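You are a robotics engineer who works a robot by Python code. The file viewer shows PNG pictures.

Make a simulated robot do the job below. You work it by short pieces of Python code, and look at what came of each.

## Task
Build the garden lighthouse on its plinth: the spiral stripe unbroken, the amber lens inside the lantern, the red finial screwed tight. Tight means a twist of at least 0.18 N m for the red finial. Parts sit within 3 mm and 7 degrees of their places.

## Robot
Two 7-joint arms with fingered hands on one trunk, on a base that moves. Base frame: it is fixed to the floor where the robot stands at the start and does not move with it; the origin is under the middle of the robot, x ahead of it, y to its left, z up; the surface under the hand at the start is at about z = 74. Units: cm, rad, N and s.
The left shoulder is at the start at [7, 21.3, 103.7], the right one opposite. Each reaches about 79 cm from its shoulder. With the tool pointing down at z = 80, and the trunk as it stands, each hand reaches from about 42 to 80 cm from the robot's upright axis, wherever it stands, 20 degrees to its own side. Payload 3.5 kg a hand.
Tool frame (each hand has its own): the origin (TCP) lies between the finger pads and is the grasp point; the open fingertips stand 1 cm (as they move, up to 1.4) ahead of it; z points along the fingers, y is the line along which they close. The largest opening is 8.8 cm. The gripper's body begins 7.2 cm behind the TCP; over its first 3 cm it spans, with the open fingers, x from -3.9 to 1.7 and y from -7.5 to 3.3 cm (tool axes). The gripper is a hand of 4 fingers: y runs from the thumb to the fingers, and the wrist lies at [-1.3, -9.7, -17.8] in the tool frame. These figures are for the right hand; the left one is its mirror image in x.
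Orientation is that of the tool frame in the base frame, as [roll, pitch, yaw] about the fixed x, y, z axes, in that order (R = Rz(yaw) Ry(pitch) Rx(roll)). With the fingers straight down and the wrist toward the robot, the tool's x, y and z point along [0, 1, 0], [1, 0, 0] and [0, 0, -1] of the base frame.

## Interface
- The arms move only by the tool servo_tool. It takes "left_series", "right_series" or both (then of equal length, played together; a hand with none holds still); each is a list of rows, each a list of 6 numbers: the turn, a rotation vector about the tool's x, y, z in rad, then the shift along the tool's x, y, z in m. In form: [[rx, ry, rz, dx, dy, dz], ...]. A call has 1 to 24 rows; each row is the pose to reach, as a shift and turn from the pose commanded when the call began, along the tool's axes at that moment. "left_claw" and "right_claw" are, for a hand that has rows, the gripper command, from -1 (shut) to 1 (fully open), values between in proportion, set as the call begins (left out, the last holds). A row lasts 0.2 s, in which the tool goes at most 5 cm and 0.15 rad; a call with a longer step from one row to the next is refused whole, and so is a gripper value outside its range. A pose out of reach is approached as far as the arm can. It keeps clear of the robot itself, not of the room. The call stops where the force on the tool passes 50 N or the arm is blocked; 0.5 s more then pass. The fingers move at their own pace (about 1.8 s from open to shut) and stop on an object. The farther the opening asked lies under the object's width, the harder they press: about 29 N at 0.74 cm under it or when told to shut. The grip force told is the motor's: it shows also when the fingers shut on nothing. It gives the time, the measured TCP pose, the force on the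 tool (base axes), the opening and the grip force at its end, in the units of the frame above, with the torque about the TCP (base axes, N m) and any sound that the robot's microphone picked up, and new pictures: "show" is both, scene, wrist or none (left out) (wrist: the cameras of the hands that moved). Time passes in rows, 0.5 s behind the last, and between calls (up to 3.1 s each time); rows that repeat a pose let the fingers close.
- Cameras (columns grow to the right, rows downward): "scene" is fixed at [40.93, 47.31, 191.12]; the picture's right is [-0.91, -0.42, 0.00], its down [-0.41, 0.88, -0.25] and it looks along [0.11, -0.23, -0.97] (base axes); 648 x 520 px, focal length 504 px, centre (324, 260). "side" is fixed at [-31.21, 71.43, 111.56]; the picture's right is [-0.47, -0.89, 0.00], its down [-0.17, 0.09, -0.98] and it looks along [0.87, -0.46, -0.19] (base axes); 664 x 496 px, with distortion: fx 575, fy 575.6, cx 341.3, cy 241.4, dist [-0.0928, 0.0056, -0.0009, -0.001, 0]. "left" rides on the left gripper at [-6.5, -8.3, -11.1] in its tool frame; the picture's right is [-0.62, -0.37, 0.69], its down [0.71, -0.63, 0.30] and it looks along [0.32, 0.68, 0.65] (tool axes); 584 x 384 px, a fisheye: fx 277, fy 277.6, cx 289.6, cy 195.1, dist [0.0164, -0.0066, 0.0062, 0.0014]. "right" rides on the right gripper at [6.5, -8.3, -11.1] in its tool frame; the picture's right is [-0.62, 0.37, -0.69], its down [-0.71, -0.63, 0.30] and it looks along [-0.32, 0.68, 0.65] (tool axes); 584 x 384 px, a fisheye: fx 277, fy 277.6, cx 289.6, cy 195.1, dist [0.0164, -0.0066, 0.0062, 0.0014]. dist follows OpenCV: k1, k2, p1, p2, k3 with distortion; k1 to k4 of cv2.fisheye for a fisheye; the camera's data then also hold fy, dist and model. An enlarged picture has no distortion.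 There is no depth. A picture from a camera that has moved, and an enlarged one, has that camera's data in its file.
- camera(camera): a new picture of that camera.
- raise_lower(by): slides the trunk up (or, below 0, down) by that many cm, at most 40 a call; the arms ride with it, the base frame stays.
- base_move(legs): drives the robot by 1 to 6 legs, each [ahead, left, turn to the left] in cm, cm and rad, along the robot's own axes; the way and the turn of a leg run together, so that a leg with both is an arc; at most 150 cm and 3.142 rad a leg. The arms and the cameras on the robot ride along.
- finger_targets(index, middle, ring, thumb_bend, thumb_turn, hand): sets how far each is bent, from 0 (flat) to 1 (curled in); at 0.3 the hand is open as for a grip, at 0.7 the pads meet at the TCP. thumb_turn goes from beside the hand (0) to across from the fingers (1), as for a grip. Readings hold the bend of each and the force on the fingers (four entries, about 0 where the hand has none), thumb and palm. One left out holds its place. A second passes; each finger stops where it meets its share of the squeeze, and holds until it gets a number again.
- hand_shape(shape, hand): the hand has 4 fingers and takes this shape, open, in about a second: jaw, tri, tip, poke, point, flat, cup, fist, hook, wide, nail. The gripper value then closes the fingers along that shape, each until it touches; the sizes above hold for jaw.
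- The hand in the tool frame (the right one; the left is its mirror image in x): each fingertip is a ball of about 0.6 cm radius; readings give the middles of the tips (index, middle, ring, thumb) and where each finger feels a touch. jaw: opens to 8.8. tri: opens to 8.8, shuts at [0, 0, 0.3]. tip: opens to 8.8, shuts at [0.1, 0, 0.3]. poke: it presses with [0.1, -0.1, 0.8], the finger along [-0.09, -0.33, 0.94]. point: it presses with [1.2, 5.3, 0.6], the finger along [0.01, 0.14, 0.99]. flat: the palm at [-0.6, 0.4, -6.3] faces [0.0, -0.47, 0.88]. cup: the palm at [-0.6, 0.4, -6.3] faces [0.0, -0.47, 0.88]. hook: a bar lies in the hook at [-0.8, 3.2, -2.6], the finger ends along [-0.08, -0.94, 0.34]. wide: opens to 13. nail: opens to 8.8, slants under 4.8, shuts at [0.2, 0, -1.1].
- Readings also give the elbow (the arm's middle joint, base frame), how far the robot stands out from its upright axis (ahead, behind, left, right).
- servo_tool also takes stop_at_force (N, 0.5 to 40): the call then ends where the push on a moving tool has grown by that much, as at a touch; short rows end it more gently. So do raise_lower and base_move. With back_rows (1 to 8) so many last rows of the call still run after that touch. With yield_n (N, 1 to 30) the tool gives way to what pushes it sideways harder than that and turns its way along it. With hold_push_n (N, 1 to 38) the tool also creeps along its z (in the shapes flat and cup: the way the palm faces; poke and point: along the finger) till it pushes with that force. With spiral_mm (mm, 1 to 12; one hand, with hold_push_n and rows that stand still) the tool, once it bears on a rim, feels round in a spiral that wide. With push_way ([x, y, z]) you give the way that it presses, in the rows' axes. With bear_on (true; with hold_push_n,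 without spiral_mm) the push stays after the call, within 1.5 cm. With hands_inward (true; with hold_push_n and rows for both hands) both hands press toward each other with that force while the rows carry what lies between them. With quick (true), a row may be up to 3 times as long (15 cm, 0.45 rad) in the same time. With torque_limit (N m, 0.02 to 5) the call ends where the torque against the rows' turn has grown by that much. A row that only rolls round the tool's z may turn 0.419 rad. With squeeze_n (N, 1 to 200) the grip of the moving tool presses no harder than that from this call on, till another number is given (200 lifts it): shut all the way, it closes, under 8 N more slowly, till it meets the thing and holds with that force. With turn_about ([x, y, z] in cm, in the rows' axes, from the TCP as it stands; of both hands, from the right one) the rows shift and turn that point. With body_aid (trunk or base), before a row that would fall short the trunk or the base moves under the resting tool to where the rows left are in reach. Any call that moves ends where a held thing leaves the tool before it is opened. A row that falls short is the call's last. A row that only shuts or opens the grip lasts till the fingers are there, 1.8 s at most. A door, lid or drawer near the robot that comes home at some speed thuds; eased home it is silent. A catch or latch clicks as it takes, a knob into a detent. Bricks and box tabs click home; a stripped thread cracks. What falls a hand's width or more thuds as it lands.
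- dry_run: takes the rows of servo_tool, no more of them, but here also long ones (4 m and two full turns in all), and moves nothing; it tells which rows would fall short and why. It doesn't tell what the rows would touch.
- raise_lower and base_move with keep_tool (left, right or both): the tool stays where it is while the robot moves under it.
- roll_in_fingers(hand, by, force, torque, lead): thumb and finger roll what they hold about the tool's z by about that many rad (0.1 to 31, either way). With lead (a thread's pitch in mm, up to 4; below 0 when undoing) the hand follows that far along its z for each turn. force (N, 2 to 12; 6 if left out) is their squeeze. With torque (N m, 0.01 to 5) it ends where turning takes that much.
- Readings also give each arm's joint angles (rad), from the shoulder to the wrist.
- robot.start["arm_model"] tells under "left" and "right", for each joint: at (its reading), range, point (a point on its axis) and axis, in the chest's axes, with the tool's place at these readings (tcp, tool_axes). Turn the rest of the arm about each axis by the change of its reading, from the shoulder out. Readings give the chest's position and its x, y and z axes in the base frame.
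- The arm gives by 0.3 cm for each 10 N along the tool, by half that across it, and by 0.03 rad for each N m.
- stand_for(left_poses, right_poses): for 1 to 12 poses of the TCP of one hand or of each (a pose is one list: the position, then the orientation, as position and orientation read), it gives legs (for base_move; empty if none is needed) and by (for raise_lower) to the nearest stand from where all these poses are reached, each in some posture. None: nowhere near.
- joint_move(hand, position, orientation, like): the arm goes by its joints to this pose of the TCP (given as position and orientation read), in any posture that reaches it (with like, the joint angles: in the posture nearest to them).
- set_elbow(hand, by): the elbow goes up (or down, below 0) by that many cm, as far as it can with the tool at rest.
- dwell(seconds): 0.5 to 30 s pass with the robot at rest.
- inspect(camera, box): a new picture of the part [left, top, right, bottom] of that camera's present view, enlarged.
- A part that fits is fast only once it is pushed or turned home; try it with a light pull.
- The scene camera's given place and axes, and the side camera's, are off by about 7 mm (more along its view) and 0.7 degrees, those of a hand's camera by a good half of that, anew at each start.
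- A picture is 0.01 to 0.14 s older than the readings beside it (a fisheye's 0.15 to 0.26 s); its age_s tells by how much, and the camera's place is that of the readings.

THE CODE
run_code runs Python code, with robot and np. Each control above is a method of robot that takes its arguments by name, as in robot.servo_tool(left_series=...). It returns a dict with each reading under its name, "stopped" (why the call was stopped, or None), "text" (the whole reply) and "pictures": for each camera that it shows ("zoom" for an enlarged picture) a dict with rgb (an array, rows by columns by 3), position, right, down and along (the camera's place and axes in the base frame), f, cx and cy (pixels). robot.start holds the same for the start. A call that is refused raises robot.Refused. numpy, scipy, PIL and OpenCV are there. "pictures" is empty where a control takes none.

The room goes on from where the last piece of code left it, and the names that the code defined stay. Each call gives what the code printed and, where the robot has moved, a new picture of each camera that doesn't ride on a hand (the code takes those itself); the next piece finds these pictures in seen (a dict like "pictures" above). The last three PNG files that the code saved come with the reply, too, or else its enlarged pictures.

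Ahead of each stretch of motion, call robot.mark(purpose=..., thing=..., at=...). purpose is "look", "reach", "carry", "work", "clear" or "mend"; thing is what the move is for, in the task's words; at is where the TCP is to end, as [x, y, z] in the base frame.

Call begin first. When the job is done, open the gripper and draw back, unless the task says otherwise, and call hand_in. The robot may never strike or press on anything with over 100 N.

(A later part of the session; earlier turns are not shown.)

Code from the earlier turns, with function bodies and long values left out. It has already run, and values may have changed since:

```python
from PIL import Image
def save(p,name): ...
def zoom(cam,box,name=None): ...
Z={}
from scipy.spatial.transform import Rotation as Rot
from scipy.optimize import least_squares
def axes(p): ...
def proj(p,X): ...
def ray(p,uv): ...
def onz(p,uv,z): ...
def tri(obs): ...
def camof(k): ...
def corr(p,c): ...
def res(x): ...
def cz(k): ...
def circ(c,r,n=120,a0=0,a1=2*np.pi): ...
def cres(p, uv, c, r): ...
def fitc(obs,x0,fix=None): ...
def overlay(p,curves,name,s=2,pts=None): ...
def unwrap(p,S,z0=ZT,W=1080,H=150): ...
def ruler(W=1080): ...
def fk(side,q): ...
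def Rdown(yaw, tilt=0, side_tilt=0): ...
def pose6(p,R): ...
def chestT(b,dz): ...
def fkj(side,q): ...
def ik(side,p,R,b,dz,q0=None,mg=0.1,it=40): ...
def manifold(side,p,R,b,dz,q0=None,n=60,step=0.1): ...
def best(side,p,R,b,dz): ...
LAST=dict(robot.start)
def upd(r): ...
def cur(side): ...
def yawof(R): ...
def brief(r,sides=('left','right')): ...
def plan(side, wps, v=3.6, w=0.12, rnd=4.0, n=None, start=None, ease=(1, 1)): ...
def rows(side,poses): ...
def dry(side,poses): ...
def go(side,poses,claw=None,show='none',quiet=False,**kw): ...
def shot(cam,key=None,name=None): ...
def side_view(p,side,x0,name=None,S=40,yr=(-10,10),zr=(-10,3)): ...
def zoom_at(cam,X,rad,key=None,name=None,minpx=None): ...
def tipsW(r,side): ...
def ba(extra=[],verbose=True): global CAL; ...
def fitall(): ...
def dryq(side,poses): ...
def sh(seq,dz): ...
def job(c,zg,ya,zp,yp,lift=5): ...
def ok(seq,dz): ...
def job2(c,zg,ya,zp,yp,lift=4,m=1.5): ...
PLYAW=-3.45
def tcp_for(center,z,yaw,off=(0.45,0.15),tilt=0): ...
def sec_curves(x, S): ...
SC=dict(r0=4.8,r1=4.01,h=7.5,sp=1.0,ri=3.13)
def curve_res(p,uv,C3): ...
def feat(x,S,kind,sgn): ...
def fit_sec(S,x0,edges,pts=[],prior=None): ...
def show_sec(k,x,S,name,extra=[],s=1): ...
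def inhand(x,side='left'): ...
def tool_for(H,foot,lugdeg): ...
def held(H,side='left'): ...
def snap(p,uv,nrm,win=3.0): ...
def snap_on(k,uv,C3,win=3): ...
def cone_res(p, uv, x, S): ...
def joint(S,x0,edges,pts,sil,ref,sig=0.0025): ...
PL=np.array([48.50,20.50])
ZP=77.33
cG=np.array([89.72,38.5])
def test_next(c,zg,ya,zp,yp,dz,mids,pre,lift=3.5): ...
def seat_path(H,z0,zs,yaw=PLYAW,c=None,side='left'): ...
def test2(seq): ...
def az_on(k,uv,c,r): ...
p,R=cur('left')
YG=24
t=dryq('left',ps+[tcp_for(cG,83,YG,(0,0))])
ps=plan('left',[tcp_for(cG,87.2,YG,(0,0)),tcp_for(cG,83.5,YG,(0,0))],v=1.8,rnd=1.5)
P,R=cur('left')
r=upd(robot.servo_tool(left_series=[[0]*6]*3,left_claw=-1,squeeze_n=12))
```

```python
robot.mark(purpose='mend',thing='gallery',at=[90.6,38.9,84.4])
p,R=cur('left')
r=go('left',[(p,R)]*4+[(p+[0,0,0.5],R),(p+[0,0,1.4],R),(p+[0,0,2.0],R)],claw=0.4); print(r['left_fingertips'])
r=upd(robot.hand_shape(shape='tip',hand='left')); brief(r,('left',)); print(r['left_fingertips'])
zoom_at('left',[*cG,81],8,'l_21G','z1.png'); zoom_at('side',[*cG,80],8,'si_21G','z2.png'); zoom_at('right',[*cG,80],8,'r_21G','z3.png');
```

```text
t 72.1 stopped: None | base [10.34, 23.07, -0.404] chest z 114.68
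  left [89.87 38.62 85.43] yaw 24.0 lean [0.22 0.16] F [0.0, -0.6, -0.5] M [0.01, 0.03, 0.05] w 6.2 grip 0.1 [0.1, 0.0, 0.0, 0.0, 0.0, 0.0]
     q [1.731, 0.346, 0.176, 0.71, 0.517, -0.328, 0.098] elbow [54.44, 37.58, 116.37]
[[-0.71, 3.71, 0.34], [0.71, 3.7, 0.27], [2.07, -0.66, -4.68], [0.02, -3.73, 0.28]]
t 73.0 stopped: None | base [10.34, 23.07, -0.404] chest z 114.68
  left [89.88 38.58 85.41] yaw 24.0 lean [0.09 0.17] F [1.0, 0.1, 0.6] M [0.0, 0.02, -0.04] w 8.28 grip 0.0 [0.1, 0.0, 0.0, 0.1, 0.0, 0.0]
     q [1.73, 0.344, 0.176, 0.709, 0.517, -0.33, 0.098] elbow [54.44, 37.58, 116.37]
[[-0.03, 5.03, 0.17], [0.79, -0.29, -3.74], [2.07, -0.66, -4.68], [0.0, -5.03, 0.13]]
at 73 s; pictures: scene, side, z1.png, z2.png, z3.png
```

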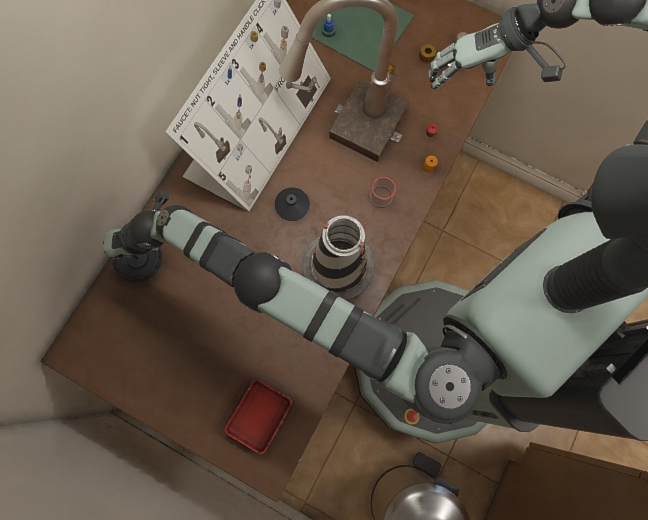

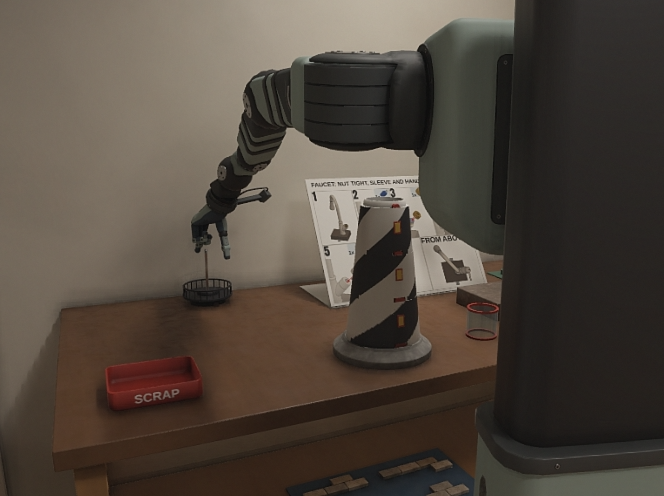

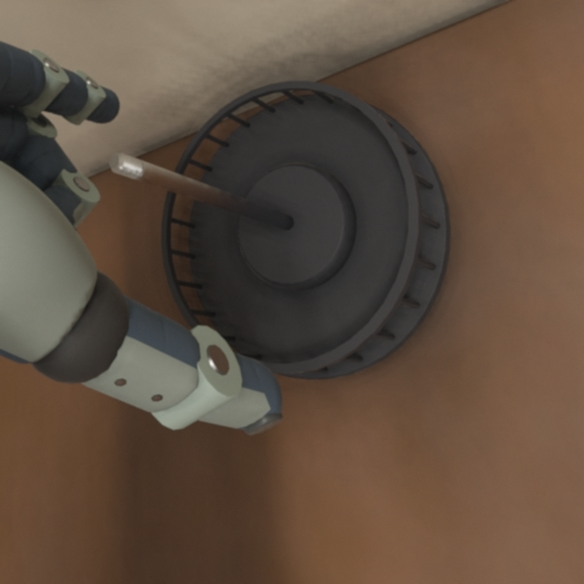

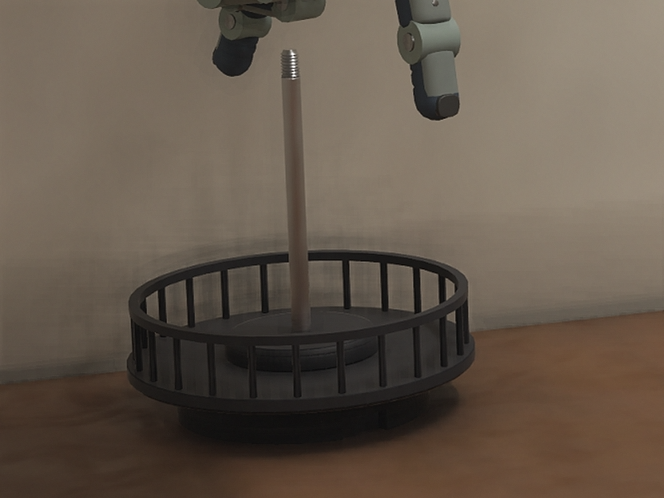

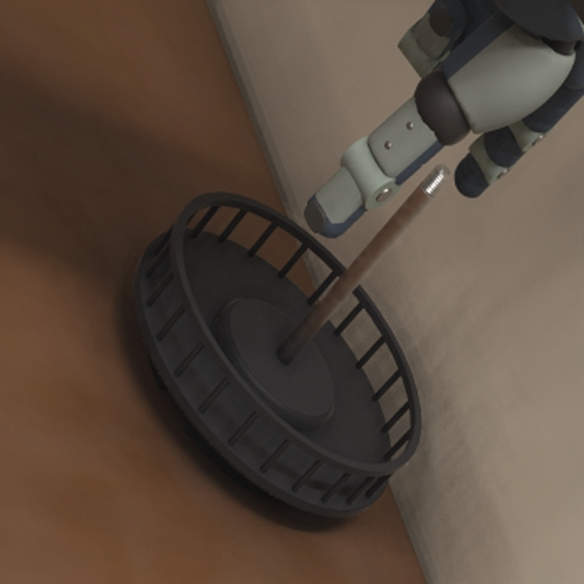

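```python
a=tri([(cz('l_21G'),(116,163)),(cz('si_21G'),(289,51)),(cz('r_21G'),(443,170))]); b=tri([(cz('l_21G'),(286,221)),(cz('si_21G'),(301,329)),(cz('r_21G'),(286,356))]); print(a,b)
print(tri([(cz('l_21G'),(116,163)),(cz('si_21G'),(289,51))]),onz(cz('l_21G'),[(116,163)],86.15),onz(cz('l_21G'),[(286,221)],77.1))
cG2=(a[0][:2]+b[0][:2])/2
P,R=cur('left'); print('in tool',R.T@(np.r_[cG2,84]-P))
print(test2([tcp_for(cG2,84.4,YG,(0,0)),tcp_for(cG2+[0.7,0],84.1,YG,(0,0))]))
im=np.asarray(Z['si_21G']['rgb'],float); Image.fromarray((255*np.clip(im/60,0,1)**0.8).astype('uint8')[320:480,110:490]).resize((1140,480)).save('z3.png')
```

```text
(array([91.48, 39.39, 86.17]), [0.058999055038132436, 0.0432072535778572, 0.08833349321746534]) (array([91.55, 39.36, 77.05]), [0.07270395961071467, 0.09492534107716033, 0.14104258096166147])
(array([91.53, 39.37, 86.12]), [0.00546287263113147, 0.004496520256529599]) [[91.51 39.35 86.15]] [[91.54 39.25 77.1 ]]
in tool [0.06 1.82 1.41]
OK
at 73 s; pictures: scene, side, z3.png
```

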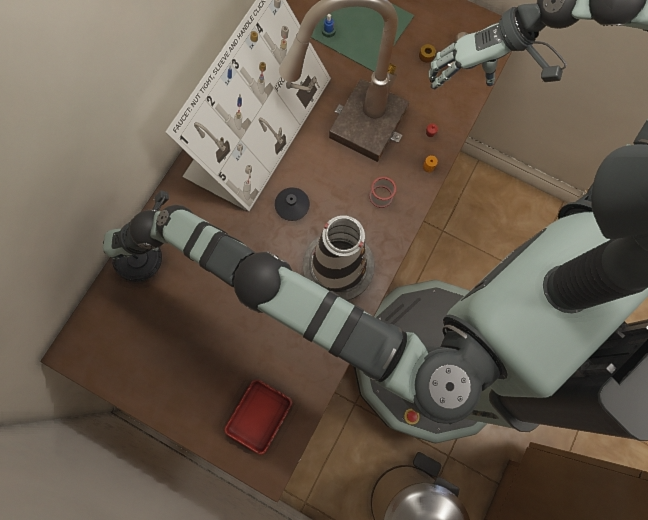

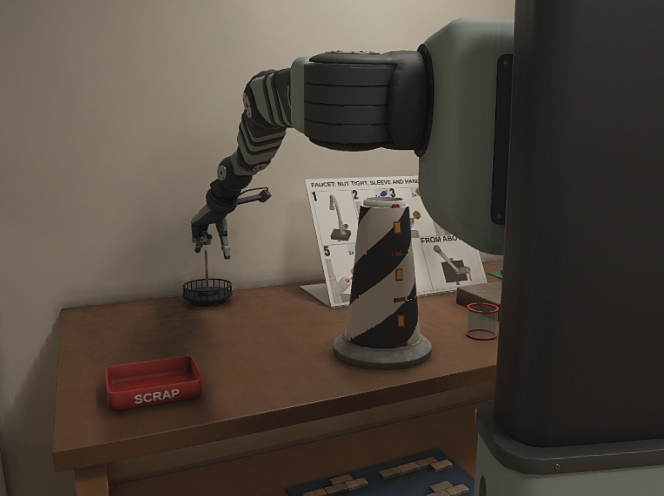

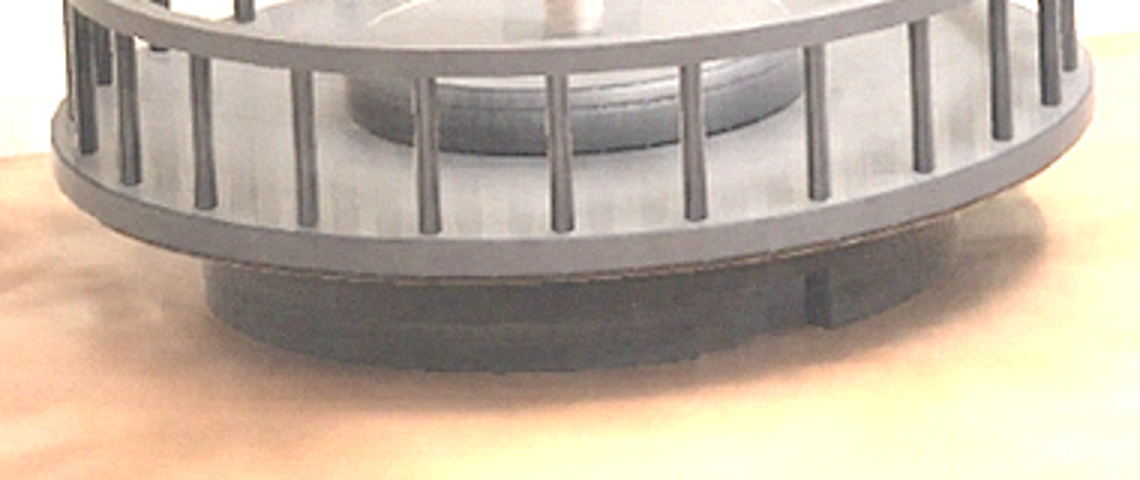

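```python
cG=np.array([91.51,39.36])
print(az_on('si_21G',[(110+698/3,320+355/3),(110+831/3,320+325/3)],cG,4.01))
robot.mark(purpose='reach',thing='gallery',at=[91.5,39.4,84.6])
r=go('left',plan('left',[tcp_for(cG,84.65,YG,(-0.03,0))],n=4),claw=-0.45); print(r['left_fingertips'])
P,R=cur('left'); e=R.T@(np.r_[cG,84.4]-P); print('rod in tool',e)
zoom_at('left',[*cG,84],4,'l_22G'); overlay(cz('l_22G'),[np.array([[*cG,z] for z in np.arange(77,86.2,.25)])],'z1.png',s=1,pts=tipsW(LAST,'left'))
zoom_at('side',[*cG,84],5,'si_22G'); overlay(cz('si_22G'),[np.array([[*cG,z] for z in np.arange(77,86.2,.25)])],'z2.png',s=1,pts=tipsW(LAST,'left'))
```

```text
[(np.float64(182.2), np.float64(74.38)), (np.float64(204.9), np.float64(74.39))]
t 75.1 stopped: None | base [10.34, 23.07, -0.404] chest z 114.68
  left [91.44 39.12 84.84] yaw 24.0 lean [0.11 0.11] F [0.0, 0.0, -0.5] M [0.04, -0.03, 0.02] w 2.54 grip 0.1 [0.0, 0.1, 0.0, 0.0, 0.0, 0.0]
     q [1.587, 0.319, 0.129, 0.442, 0.466, -0.483, 0.106] elbow [54.41, 36.95, 112.34]
[[-0.04, 1.79, 0.32], [0.71, -0.29, -4.01], [2.07, -0.65, -4.59], [0.03, -1.94, 0.15]]
rod in tool [0.19 0.16 0.44]
at 75 s; pictures: scene, side, z1.png, z2.png
```

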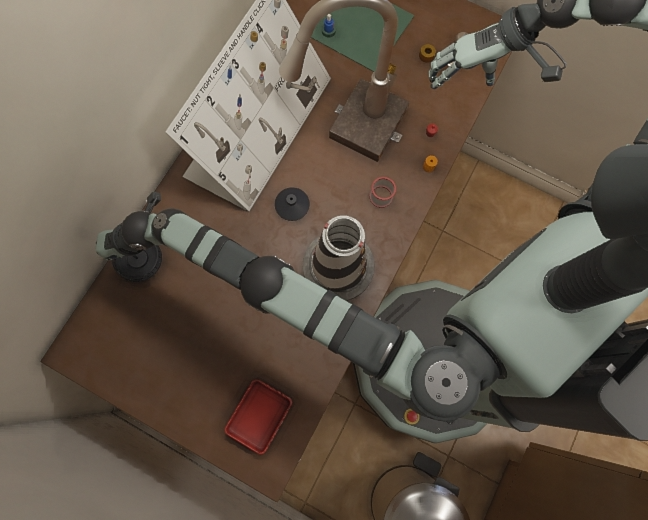

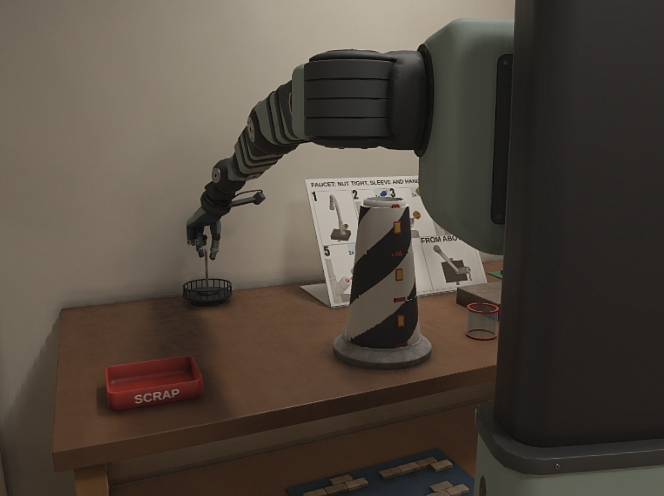

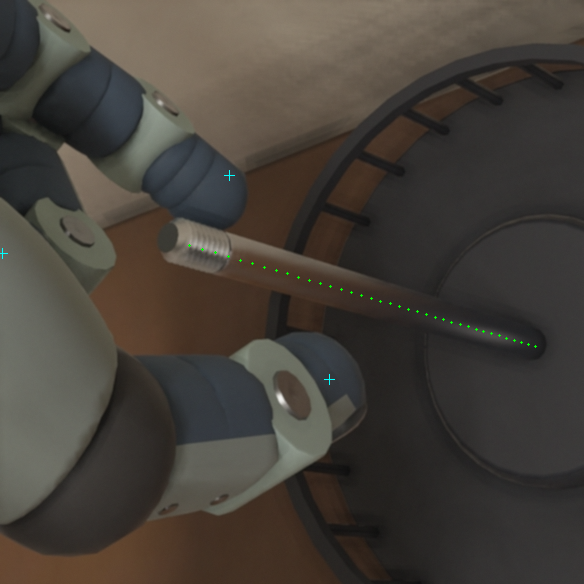

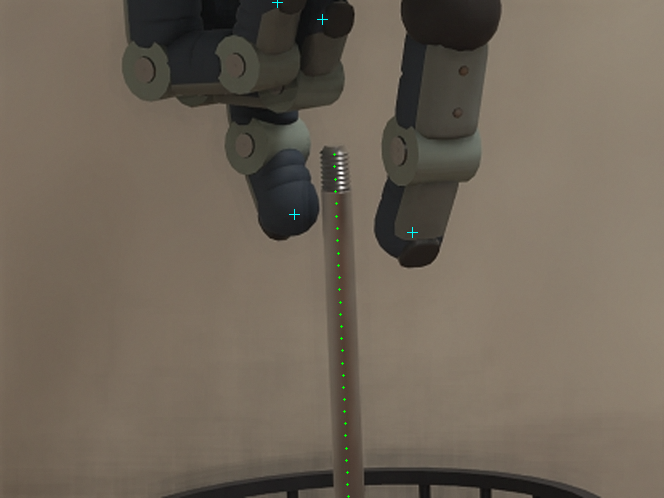

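```python
r=go('left',[tcp_for(cG,84.55,YG,(0.0,0.0))]*2)
P,R=cur('left'); e=R.T@(np.r_[cG,84.4]-P); print('rod in tool',e)
if abs(e[0])<0.15:
    r=upd(robot.servo_tool(left_series=[[0]*6]*3,left_claw=-1,squeeze_n=12)); brief(r,('left',)); print(r.get('left_touch'),r['left_fingertips'],r.get('left_mean force'))
zoom_at('left',[*cG,82],7,'l_23G','z1.png'); zoom_at('side',[*cG,80],8,'si_23G','z2.png');
```

```text
t 76.2 stopped: None | base [10.34, 23.07, -0.404] chest z 114.68
  left [91.5  39.46 84.39] yaw 24.0 lean [0.07 0.22] F [0.5, -0.9, -0.2] M [-0.04, -0.02, 0.04] w 2.62 grip 0.1 [0.0, 0.0, 0.0, 0.0, 0.1, 0.0]
     q [1.553, 0.319, 0.113, 0.389, 0.447, -0.513, 0.119] elbow [54.11, 36.89, 111.12]
rod in tool [-0.1  -0.03 -0.01]
t 78.7 stopped: None | base [10.34, 23.07, -0.404] chest z 114.68
  left [91.38 39.67 84.34] yaw 24.0 lean [0.07 0.22] F [0.4, 0.5, 0.8] M [0.0, -0.02, -0.01] w 0.01 grip 12.1 [0.0, 0.0, 0.1, 0.0, 0.1, 0.0]
     q [1.564, 0.323, 0.122, 0.412, 0.454, -0.497, 0.112] elbow [54.58, 37.25, 111.77]
None [[-0.16, 0.15, 0.32], [0.69, -0.25, -4.55], [2.12, -0.47, -5.1], [0.12, -0.54, 0.28]] [-0.01, 0.09, -0.01]
at 79 s; pictures: scene, side, z1.png, z2.png
```

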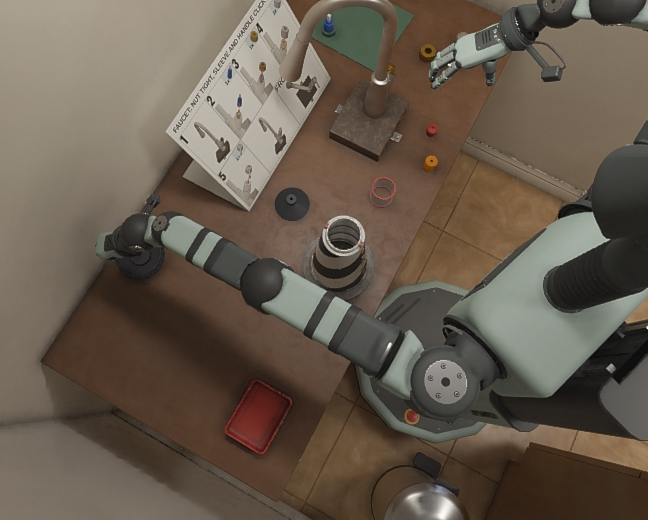

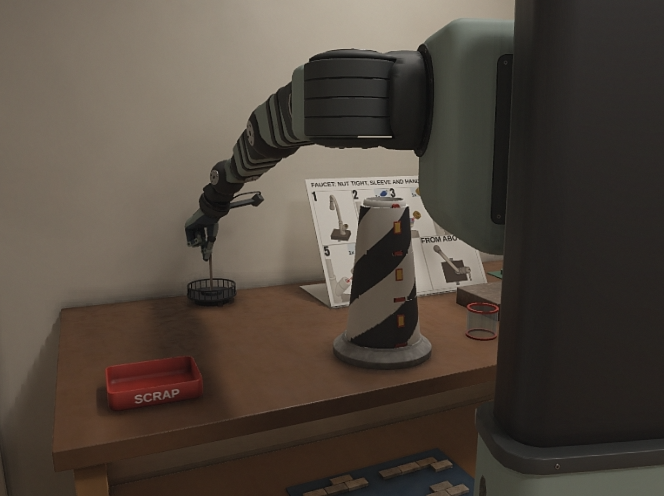

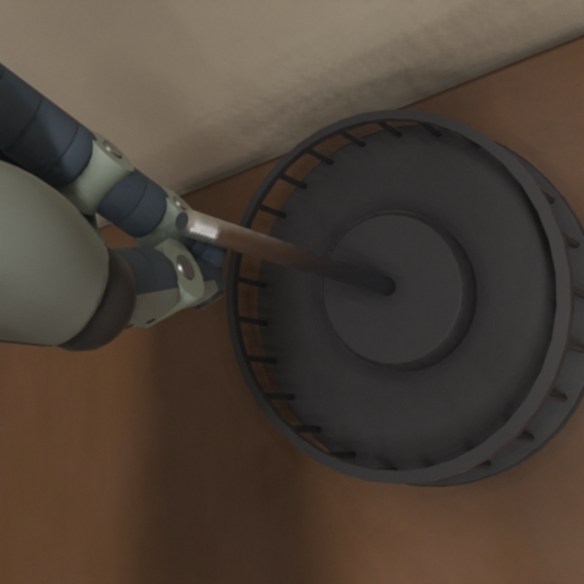

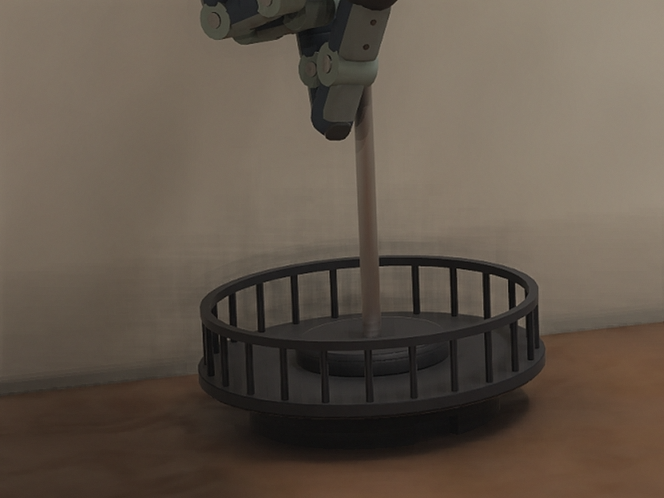

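```python
robot.mark(purpose='mend',thing='gallery',at=[91.6,38.3,84.5])
r=upd(robot.servo_tool(left_series=[[0]*6]*3,left_claw=-0.52)); brief(r,('left',)); print(r['left_fingertips'])
zoom_at('left',[*cG,84],4,'l_24G','z1.png'); zoom_at('side',[*cG,84],5,'si_24G','z2.png'); zoom_at('right',[*cG,83],5,'r_24G','z3.png')
for k in ('l_24G','si_24G','r_24G'): print(k,proj(cz(k),tipsW(LAST,'left')[[0,3]]).round(0).tolist())
```

```text
t 80.8 stopped: None | base [10.34, 23.07, -0.404] chest z 114.68
  left [91.39 39.68 84.34] yaw 24.0 lean [0.07 0.22] F [-0.2, 0.7, 1.1] M [0.03, 0.01, 0.0] w 1.89 grip 0.1 [0.0, 0.0, 0.0, 0.0, 0.0, 0.0]
     q [1.564, 0.323, 0.122, 0.412, 0.454, -0.497, 0.112] elbow [54.58, 37.25, 111.77]
[[-0.03, 1.71, 0.46], [0.72, -0.24, -4.01], [2.07, -0.6, -4.58], [0.0, -1.7, 0.29]]
l_24G [[230.0, 206.0], [319.0, 384.0]]
si_24G [[270.0, 249.0], [379.0, 265.0]]
r_24G [[330.0, 265.0], [284.0, 275.0]]
at 81 s; pictures: scene, side, z1.png, z2.png, z3.png
```

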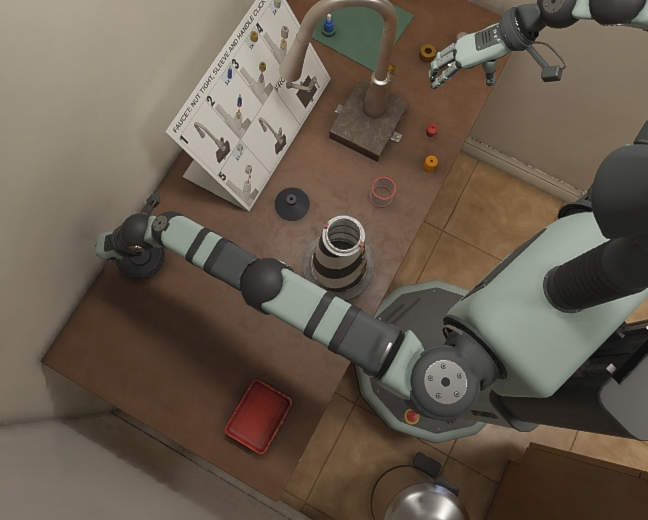

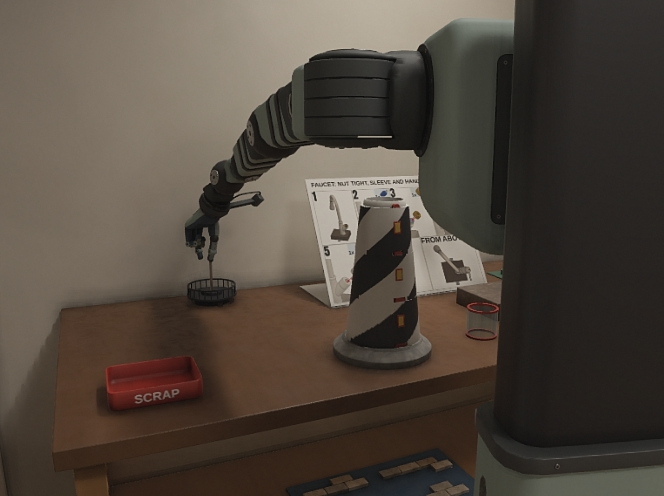

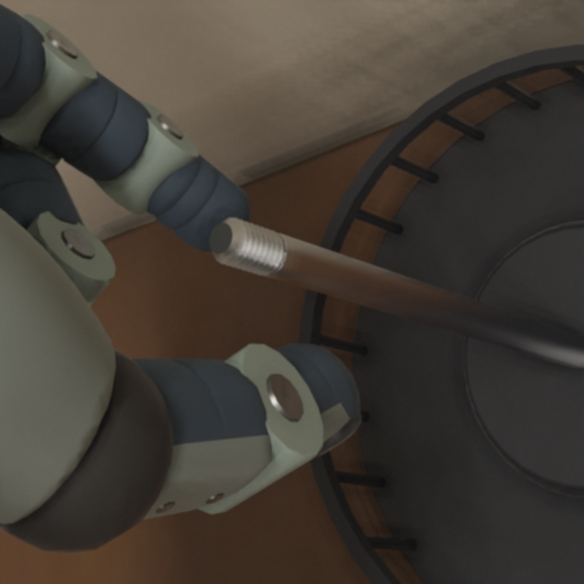

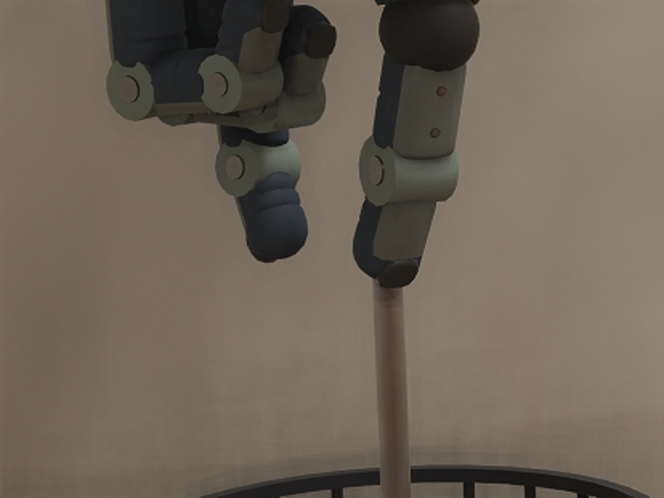

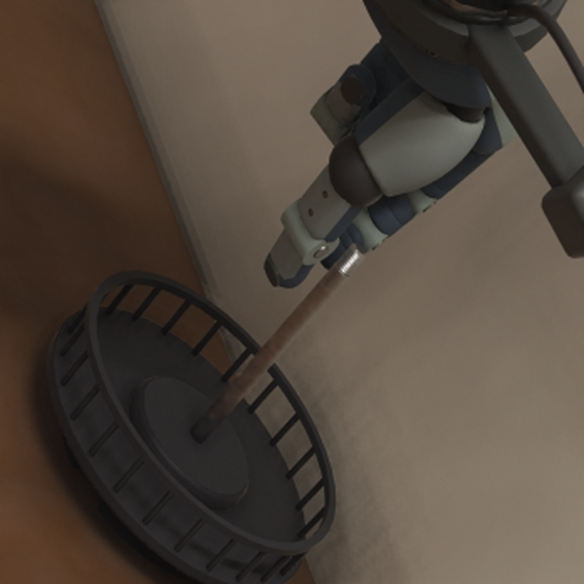

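```python
def vline(obs,x0):
    def f(x):
        r=[]
        for k,uv in obs:
            p=cz(k); d=ray(p,uv)[0]; n=np.array([-d[1],d[0]]); n/=np.linalg.norm(n); r.append(n@(x-p['position'][:2]))
        return np.array(r)
    s=least_squares(f,x0); return s.x,s.fun
P,R=cur('left')
rod,e=vline([('l_24G',(222,238)),('l_24G',(400,296)),('si_24G',(388,290)),('si_24G',(395,490)),('r_24G',(356,253)),('r_24G',(201,432))],cG); print(rod,e,R.T@(np.r_[rod,84.1]-P))
rodls,e=vline([('l_24G',(222,238)),('l_24G',(400,296)),('si_24G',(388,290)),('si_24G',(395,490))],cG); print(rodls,e,R.T@(np.r_[rodls,84.1]-P))
for nm,o in (('index',[('l_24G',(212,208)),('si_24G',(277,232))]),('thumb',[('l_24G',(312,388)),('si_24G',(385,254))])):
    X,e=tri([(cz(k),uv) for k,uv in o]); print(nm,R.T@(X-P),e)
X,e=tri([(cz('l_24G'),(312,388)),(cz('si_24G'),(385,254)),(cz('r_24G'),(290,268))]); print(R.T@(X-P),e)
```

```text
[91.19 38.49] [ 0.03  0.02  0.02  0.   -0.04 -0.02] [-1.01 -0.66  0.24]
[91.21 38.47] [ 0.01 -0.01  0.01 -0.01] [-1.03 -0.65  0.24]
index [-0.02  1.52  0.04] [0.05813575938106139, 0.058028920799488196]
thumb [-0.03 -1.83  0.05] [0.018262003757501494, 0.017941695755659653]
[-0.03 -1.83 -0.02] [0.022469666467348107, 0.07496819019043681, 0.09231942856876121]
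at 81 s; pictures: none, as the robot has not moved
```

```python
d=np.array([-0.99,-0.50,-0.1])/100
r=upd(robot.servo_tool(left_series=[[0,0,0,*(d*f)] for f in (0.35,0.8,1,1,1,1,1)])); brief(r,('left',))
P,R=cur('left'); print(R.T@(np.r_[rod,84.1]-P))
cG=rod.copy()
zoom_at('left',[*cG,84],4,'l_25G','z1.png'); zoom_at('side',[*cG,84],5,'si_25G','z2.png');
```

```text
t 82.3 stopped: None | base [10.34, 23.07, -0.404] chest z 114.68
  left [91.57 38.36 84.46] yaw 24.0 lean [0.07 0.22] F [0.1, 0.9, 0.5] M [0.0, -0.01, -0.04] w 1.89 grip 0.0 [0.1, 0.0, 0.0, 0.0, 0.0, 0.0]
     q [1.543, 0.295, 0.106, 0.368, 0.459, -0.529, 0.133] elbow [54.0, 36.04, 111.02]
[ 0.27 -0.29  0.36]
at 82 s; pictures: scene, side, z1.png, z2.png
```

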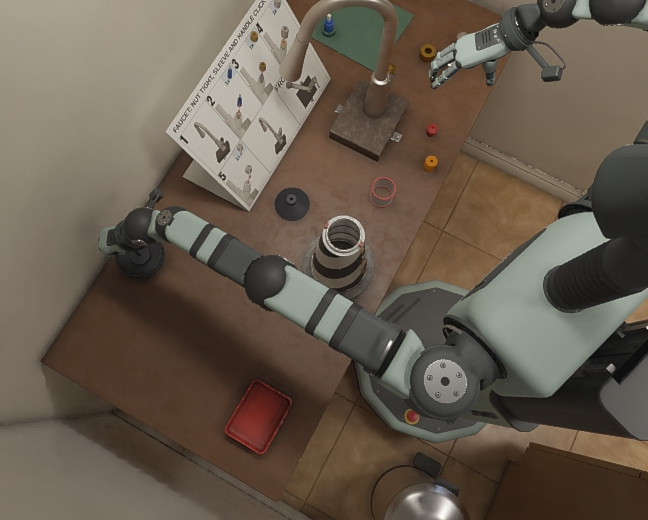

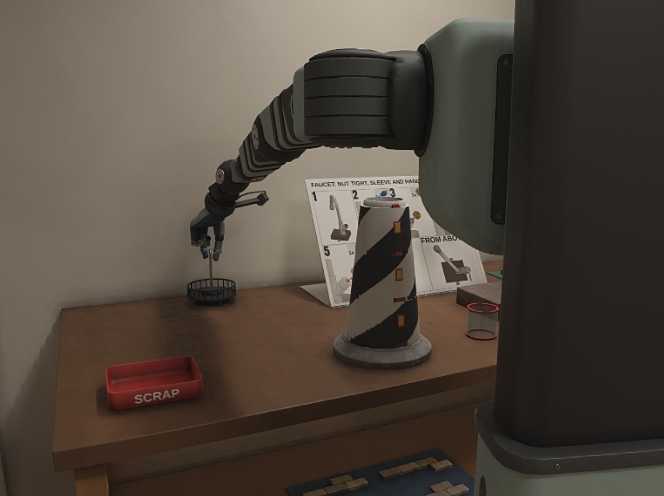

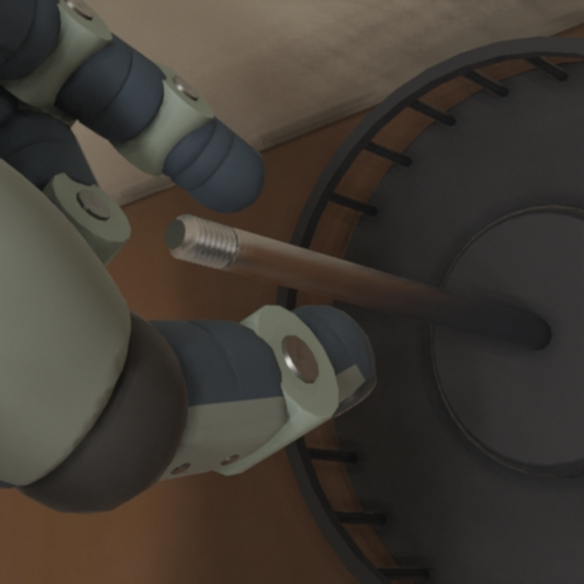

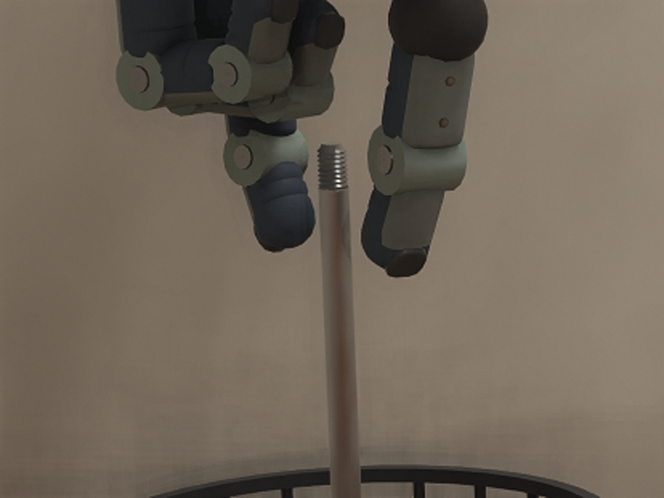

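```python
def pinch_offset(lk,sk,rodl,rods,il,is_,tl,ts):
    P,R=cur('left')
    rod,e=vline([(lk,u) for u in rodl]+[(sk,u) for u in rods],cG); q=R.T@(np.r_[rod,84.1]-P)
    I=R.T@(tri([(cz(lk),il),(cz(sk),is_)])[0]-P); T=R.T@(tri([(cz(lk),tl),(cz(sk),ts)])[0]-P)
    print('rod',rod,q,'index',I,'thumb',T,'offset',q-(I+T)/2)
pinch_offset('l_25G','si_25G',[(176,234),(535,332)],[(333,190),(345,490)],(228,176),(285,222),(329,349),(393,243))
r=upd(robot.dwell(seconds=1.5)); brief(r,('left',))
zoom_at('left',[*cG,84],4,'l_26G','z1.png'); zoom_at('side',[*cG,84],5,'si_26G','z2.png');
```

```text
rod [91.32 38.46] [ 0.19 -0.19  0.36] index [0.14 1.44 0.11] thumb [ 0.07 -1.83  0.11] offset [0.08 0.01 0.25]
t 83.8 stopped: None | base [10.34, 23.07, -0.404] chest z 114.68
  left [91.57 38.36 84.45] yaw 24.0 lean [0.07 0.22] F [-0.6, -0.7, 0.2] M [-0.04, 0.0, -0.02] w 1.89 grip 0.1 [0.1, 0.0, 0.0, 0.0, 0.0, 0.0]
     q [1.543, 0.295, 0.106, 0.368, 0.459, -0.529, 0.133] elbow [54.0, 36.04, 111.02]
at 84 s; pictures: scene, side, z1.png, z2.png
```

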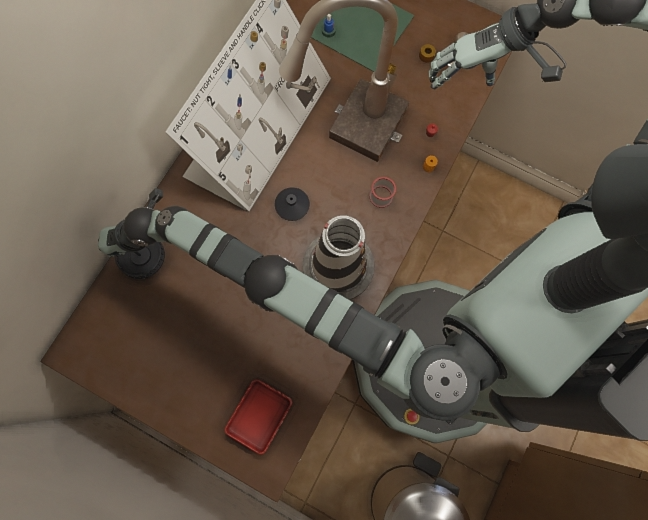

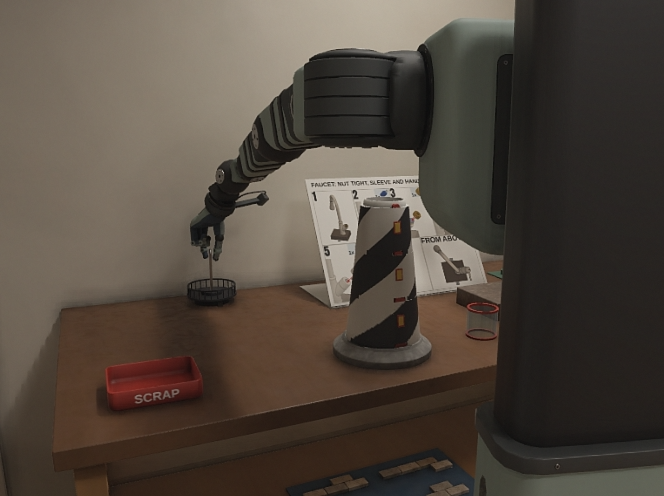

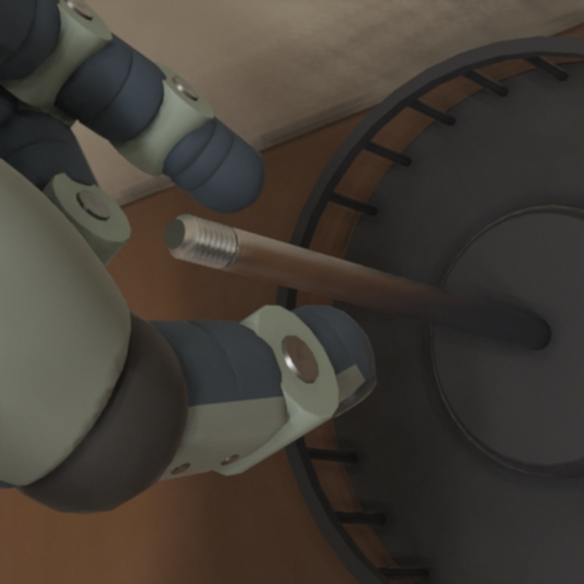

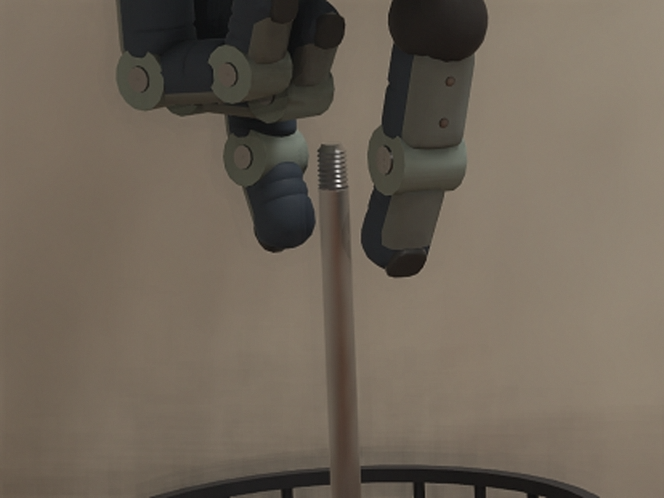

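```python
r=upd(robot.servo_tool(left_series=[[0]*6]*3,left_claw=-1,squeeze_n=7)); brief(r,('left',)); print(r.get('left_touch'),r['left_fingertips'],r.get('left_mean force'))
zoom_at('left',[*cG,82],7,'l_27G','z1.png'); zoom_at('side',[*cG,80],8,'si_27G','z2.png');
```

```text
t 85.7 stopped: None | base [10.34, 23.07, -0.404] chest z 114.68
  left [91.56 38.37 84.45] yaw 24.0 lean [0.07 0.22] F [-0.7, 0.2, -0.1] M [-0.01, -0.02, 0.01] w 0.0 grip 3.4 [3.6, 0.0, 0.0, 0.0, 4.1, 0.0]
     q [1.543, 0.295, 0.106, 0.368, 0.459, -0.529, 0.133] elbow [54.0, 36.04, 111.02]
[[-0.01, 0.06, 0.49], None, None, [0.1, -0.49, 0.32]] [[-0.29, 0.47, 0.44], [0.69, -0.3, -4.68], [2.04, -0.5, -5.24], [0.03, -0.97, 0.32]] [0.04, -0.06, -0.06]
at 86 s; pictures: scene, side, z1.png, z2.png
```

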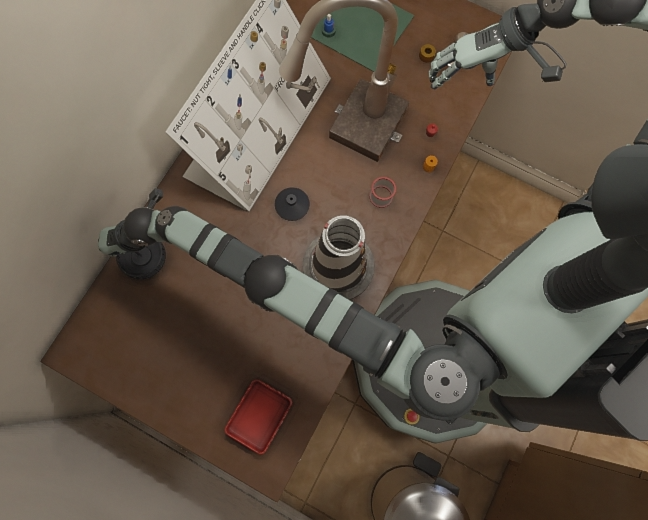

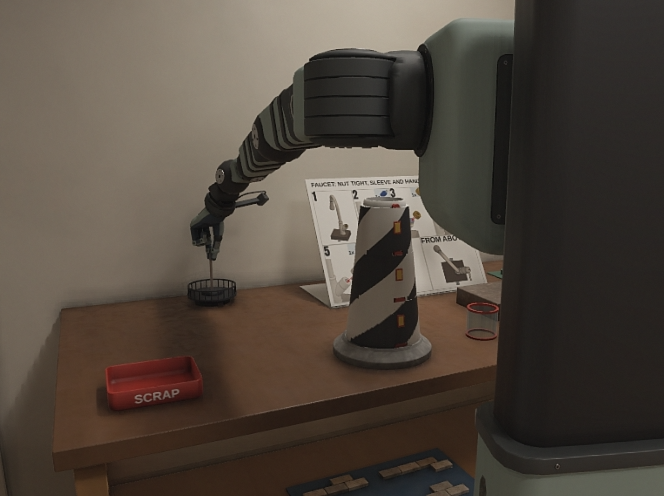

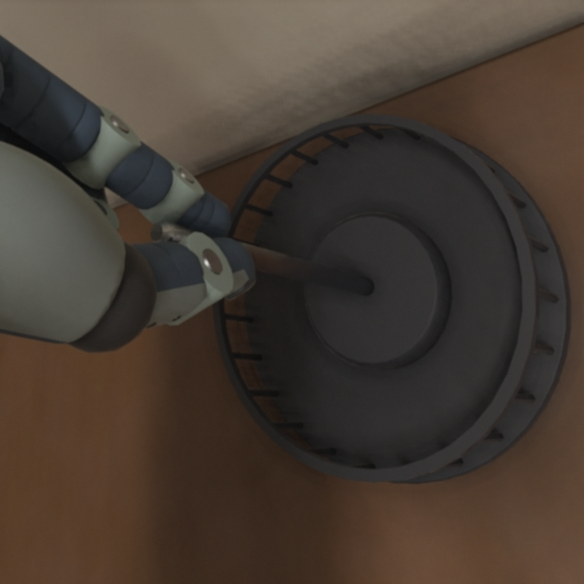

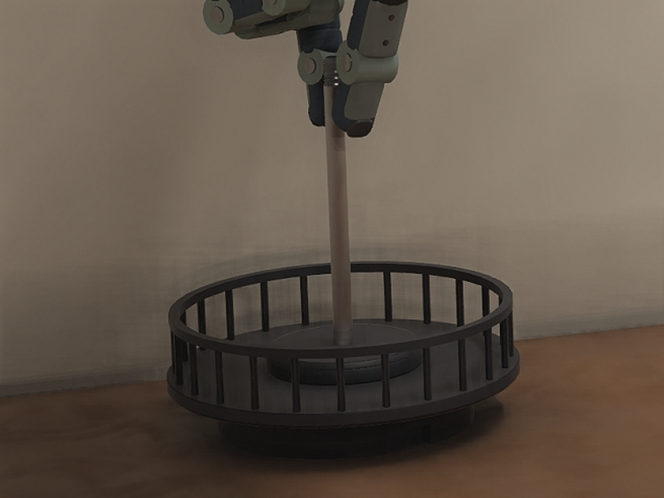

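```python
robot.mark(purpose='carry',thing='gallery',at=[48.6,20.6,110])
r=upd(robot.servo_tool(left_series=[[0,0,0,0,0,-z/100] for z in (0.15,0.35,0.55,0.7,0.7,0.7,0.7,0.7,0.7,0.7)])); brief(r,('left',)); print(r.get('left_touch'),r['left_fingertips'],r.get('left_mean force'))
zoom_at('left',[*cG,82],7,'l_28G','z1.png'); zoom_at('side',[*cG,80],8,'si_28G','z2.png');
```

```text
t 88.2 stopped: None | base [10.34, 23.07, -0.404] chest z 114.68
  left [91.46 38.46 85.34] yaw 24.0 lean [0.07 0.22] F [0.1, 0.2, -0.2] M [-0.01, 0.0, 0.02] w 0.0 grip 6.8 [0.0, 0.1, 0.1, 0.0, 0.1, 0.0]
     q [1.597, 0.305, 0.134, 0.449, 0.485, -0.487, 0.105] elbow [54.74, 36.77, 112.53]
None [[-0.23, -0.03, 0.32], [0.69, -0.3, -4.68], [2.09, -0.5, -5.26], [-0.02, -0.62, 0.16]] [-0.2, 0.04, -0.47]
at 89 s; pictures: scene, side, z1.png, z2.png
```

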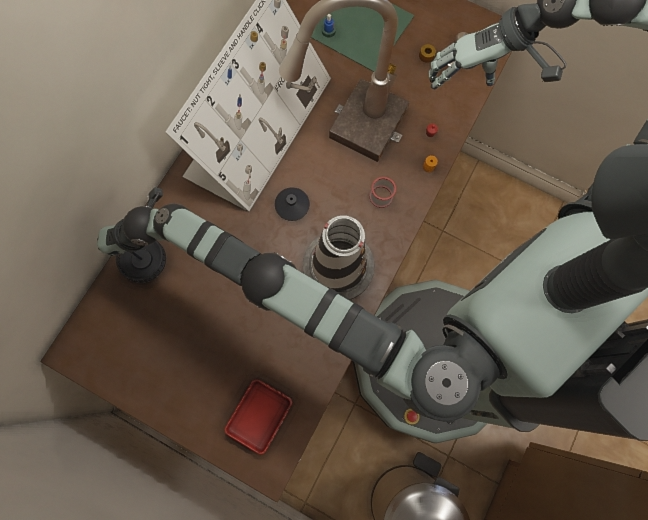

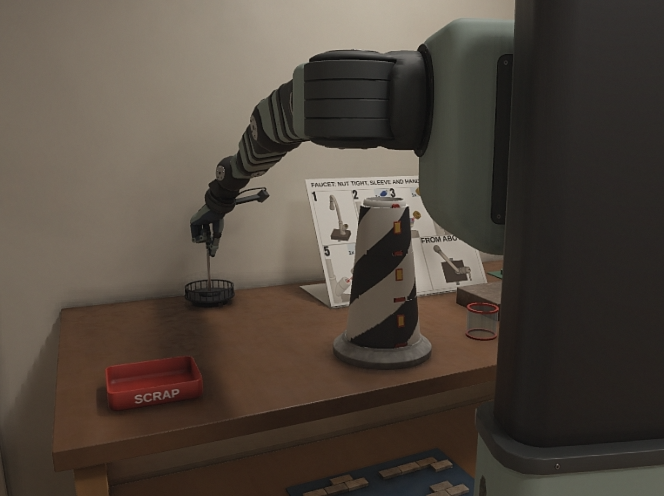

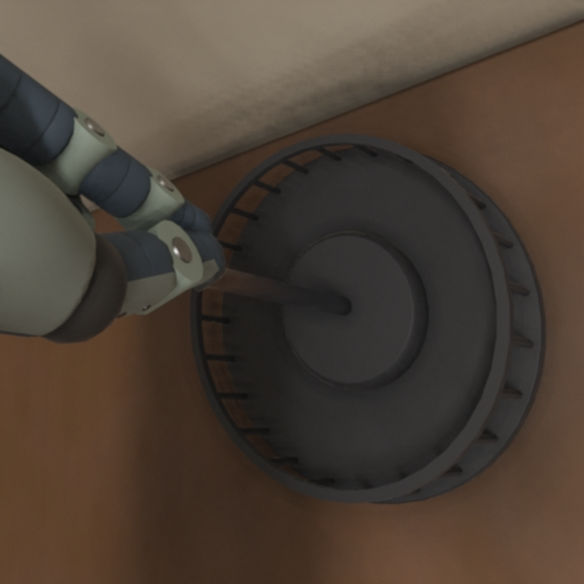

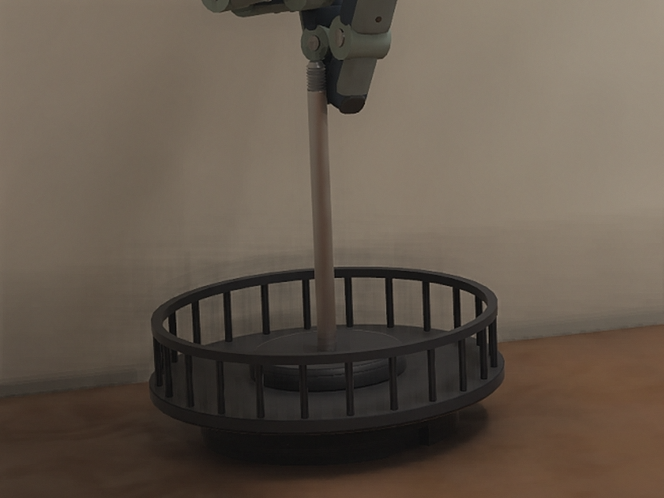

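```python
a=onz(cz('l_28G'),[(342,305)],77.1); print(a)
rod,e=vline([('l_28G',(342,305)),('si_28G',(316,70)),('si_28G',(326,345))],cG); print(rod,e); cG=rod.copy()
print('wall',onz(cz('l_28G'),[(190,172),(584,22)],74.25),onz(cz('l_18G'),[(0,202),(490,3)],74.25))
im=np.asarray(Z['si_28G']['rgb'],float); Image.fromarray((255*np.clip(im/60,0,1)**0.8).astype('uint8')[330:490,135:515]).resize((1140,480)).save('z3.png')
def Rlean(yaw,al,pitch=0): return Rdown(yaw)@Rot.from_euler('x',-pitch,degrees=True).as_matrix()@Rot.from_euler('y',-al,degrees=True).as_matrix()
def grail(c,zr,yaw,al=28,pitch=-4,loc=(0.35,0.8,-1.35)):
    R=Rlean(yaw,al,pitch); return np.r_[c,zr]-R@np.array(loc),R
ZR=78.0; ZR2=ZR+25.5
P,R=cur('left')
for ya in (35,45,55,65,75):
    pick=[(P+[0,0,3],R),grail(cG+[-1,0],86,ya),grail(cG,ZR,ya)]
    print(ya,'pick',test2(pick))
    for back in (0,6,10):
        s=np.array([back*0.92,-back*0.39])
        seq=pick+[grail(cG+[-2,0],84,ya),grail([72,32],97,ya-8),grail(np.array([60,23])+s/2,ZR2+3,ya-15),grail(PL+s,ZR2+2.5,ya-17),grail(PL+s,ZR2-.3,ya-17),grail(PL+s+[-1,.7],ZR2,ya-21),grail(PL+s,ZR2+5,ya-17)]
        print('   back',back,test2(seq))
```

```text
[[90.54 39.14 77.1 ]]
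[90.53 39.12] [ 0.    0.01 -0.01]
wall [[98.94 46.89 74.25]
 [97.79 30.04 74.25]] [[99.71 56.78 74.25]
 [98.05 30.21 74.25]]
35 pick OK
   back 0 row 7, 8, 9, 10 (row 7: joint 4 at its end (1 is at the shoulder); short by 7.1 cm and 0.035 rad; the last pose is in reac
   back 6 row 9 (row 9: joint 4 at its end (1 is at the shoulder); short by 1.0 cm and 0.052 rad; another posture of the arm reaches
   back 10 OK
45 pick OK
   back 0 row 7, 8, 9, 10 (row 7: joint 4 at its end (1 is at the shoulder); short by 6.0 cm and 0.017 rad; the last pose is in reac
   back 6 OK
   back 10 OK
55 pick OK
   back 0 row 7, 8, 9, 10 (row 7: joint 4 at its end (1 is at the shoulder); short by 3.6 cm and 0.017 rad; the last pose is in reac
   back 6 OK
   back 10 OK
65 pick OK
   back 0 row 9, 10 (row 9: joint 4 at its end (1 is at the shoulder); short by 1.5 cm and 0.07 rad; another posture of the arm reac
   back 6 OK
   back 10 OK
75 pick OK
   back 0 OK
   back 6 OK
   back 10 OK
at 89 s; pictures: scene, side, z3.png
```

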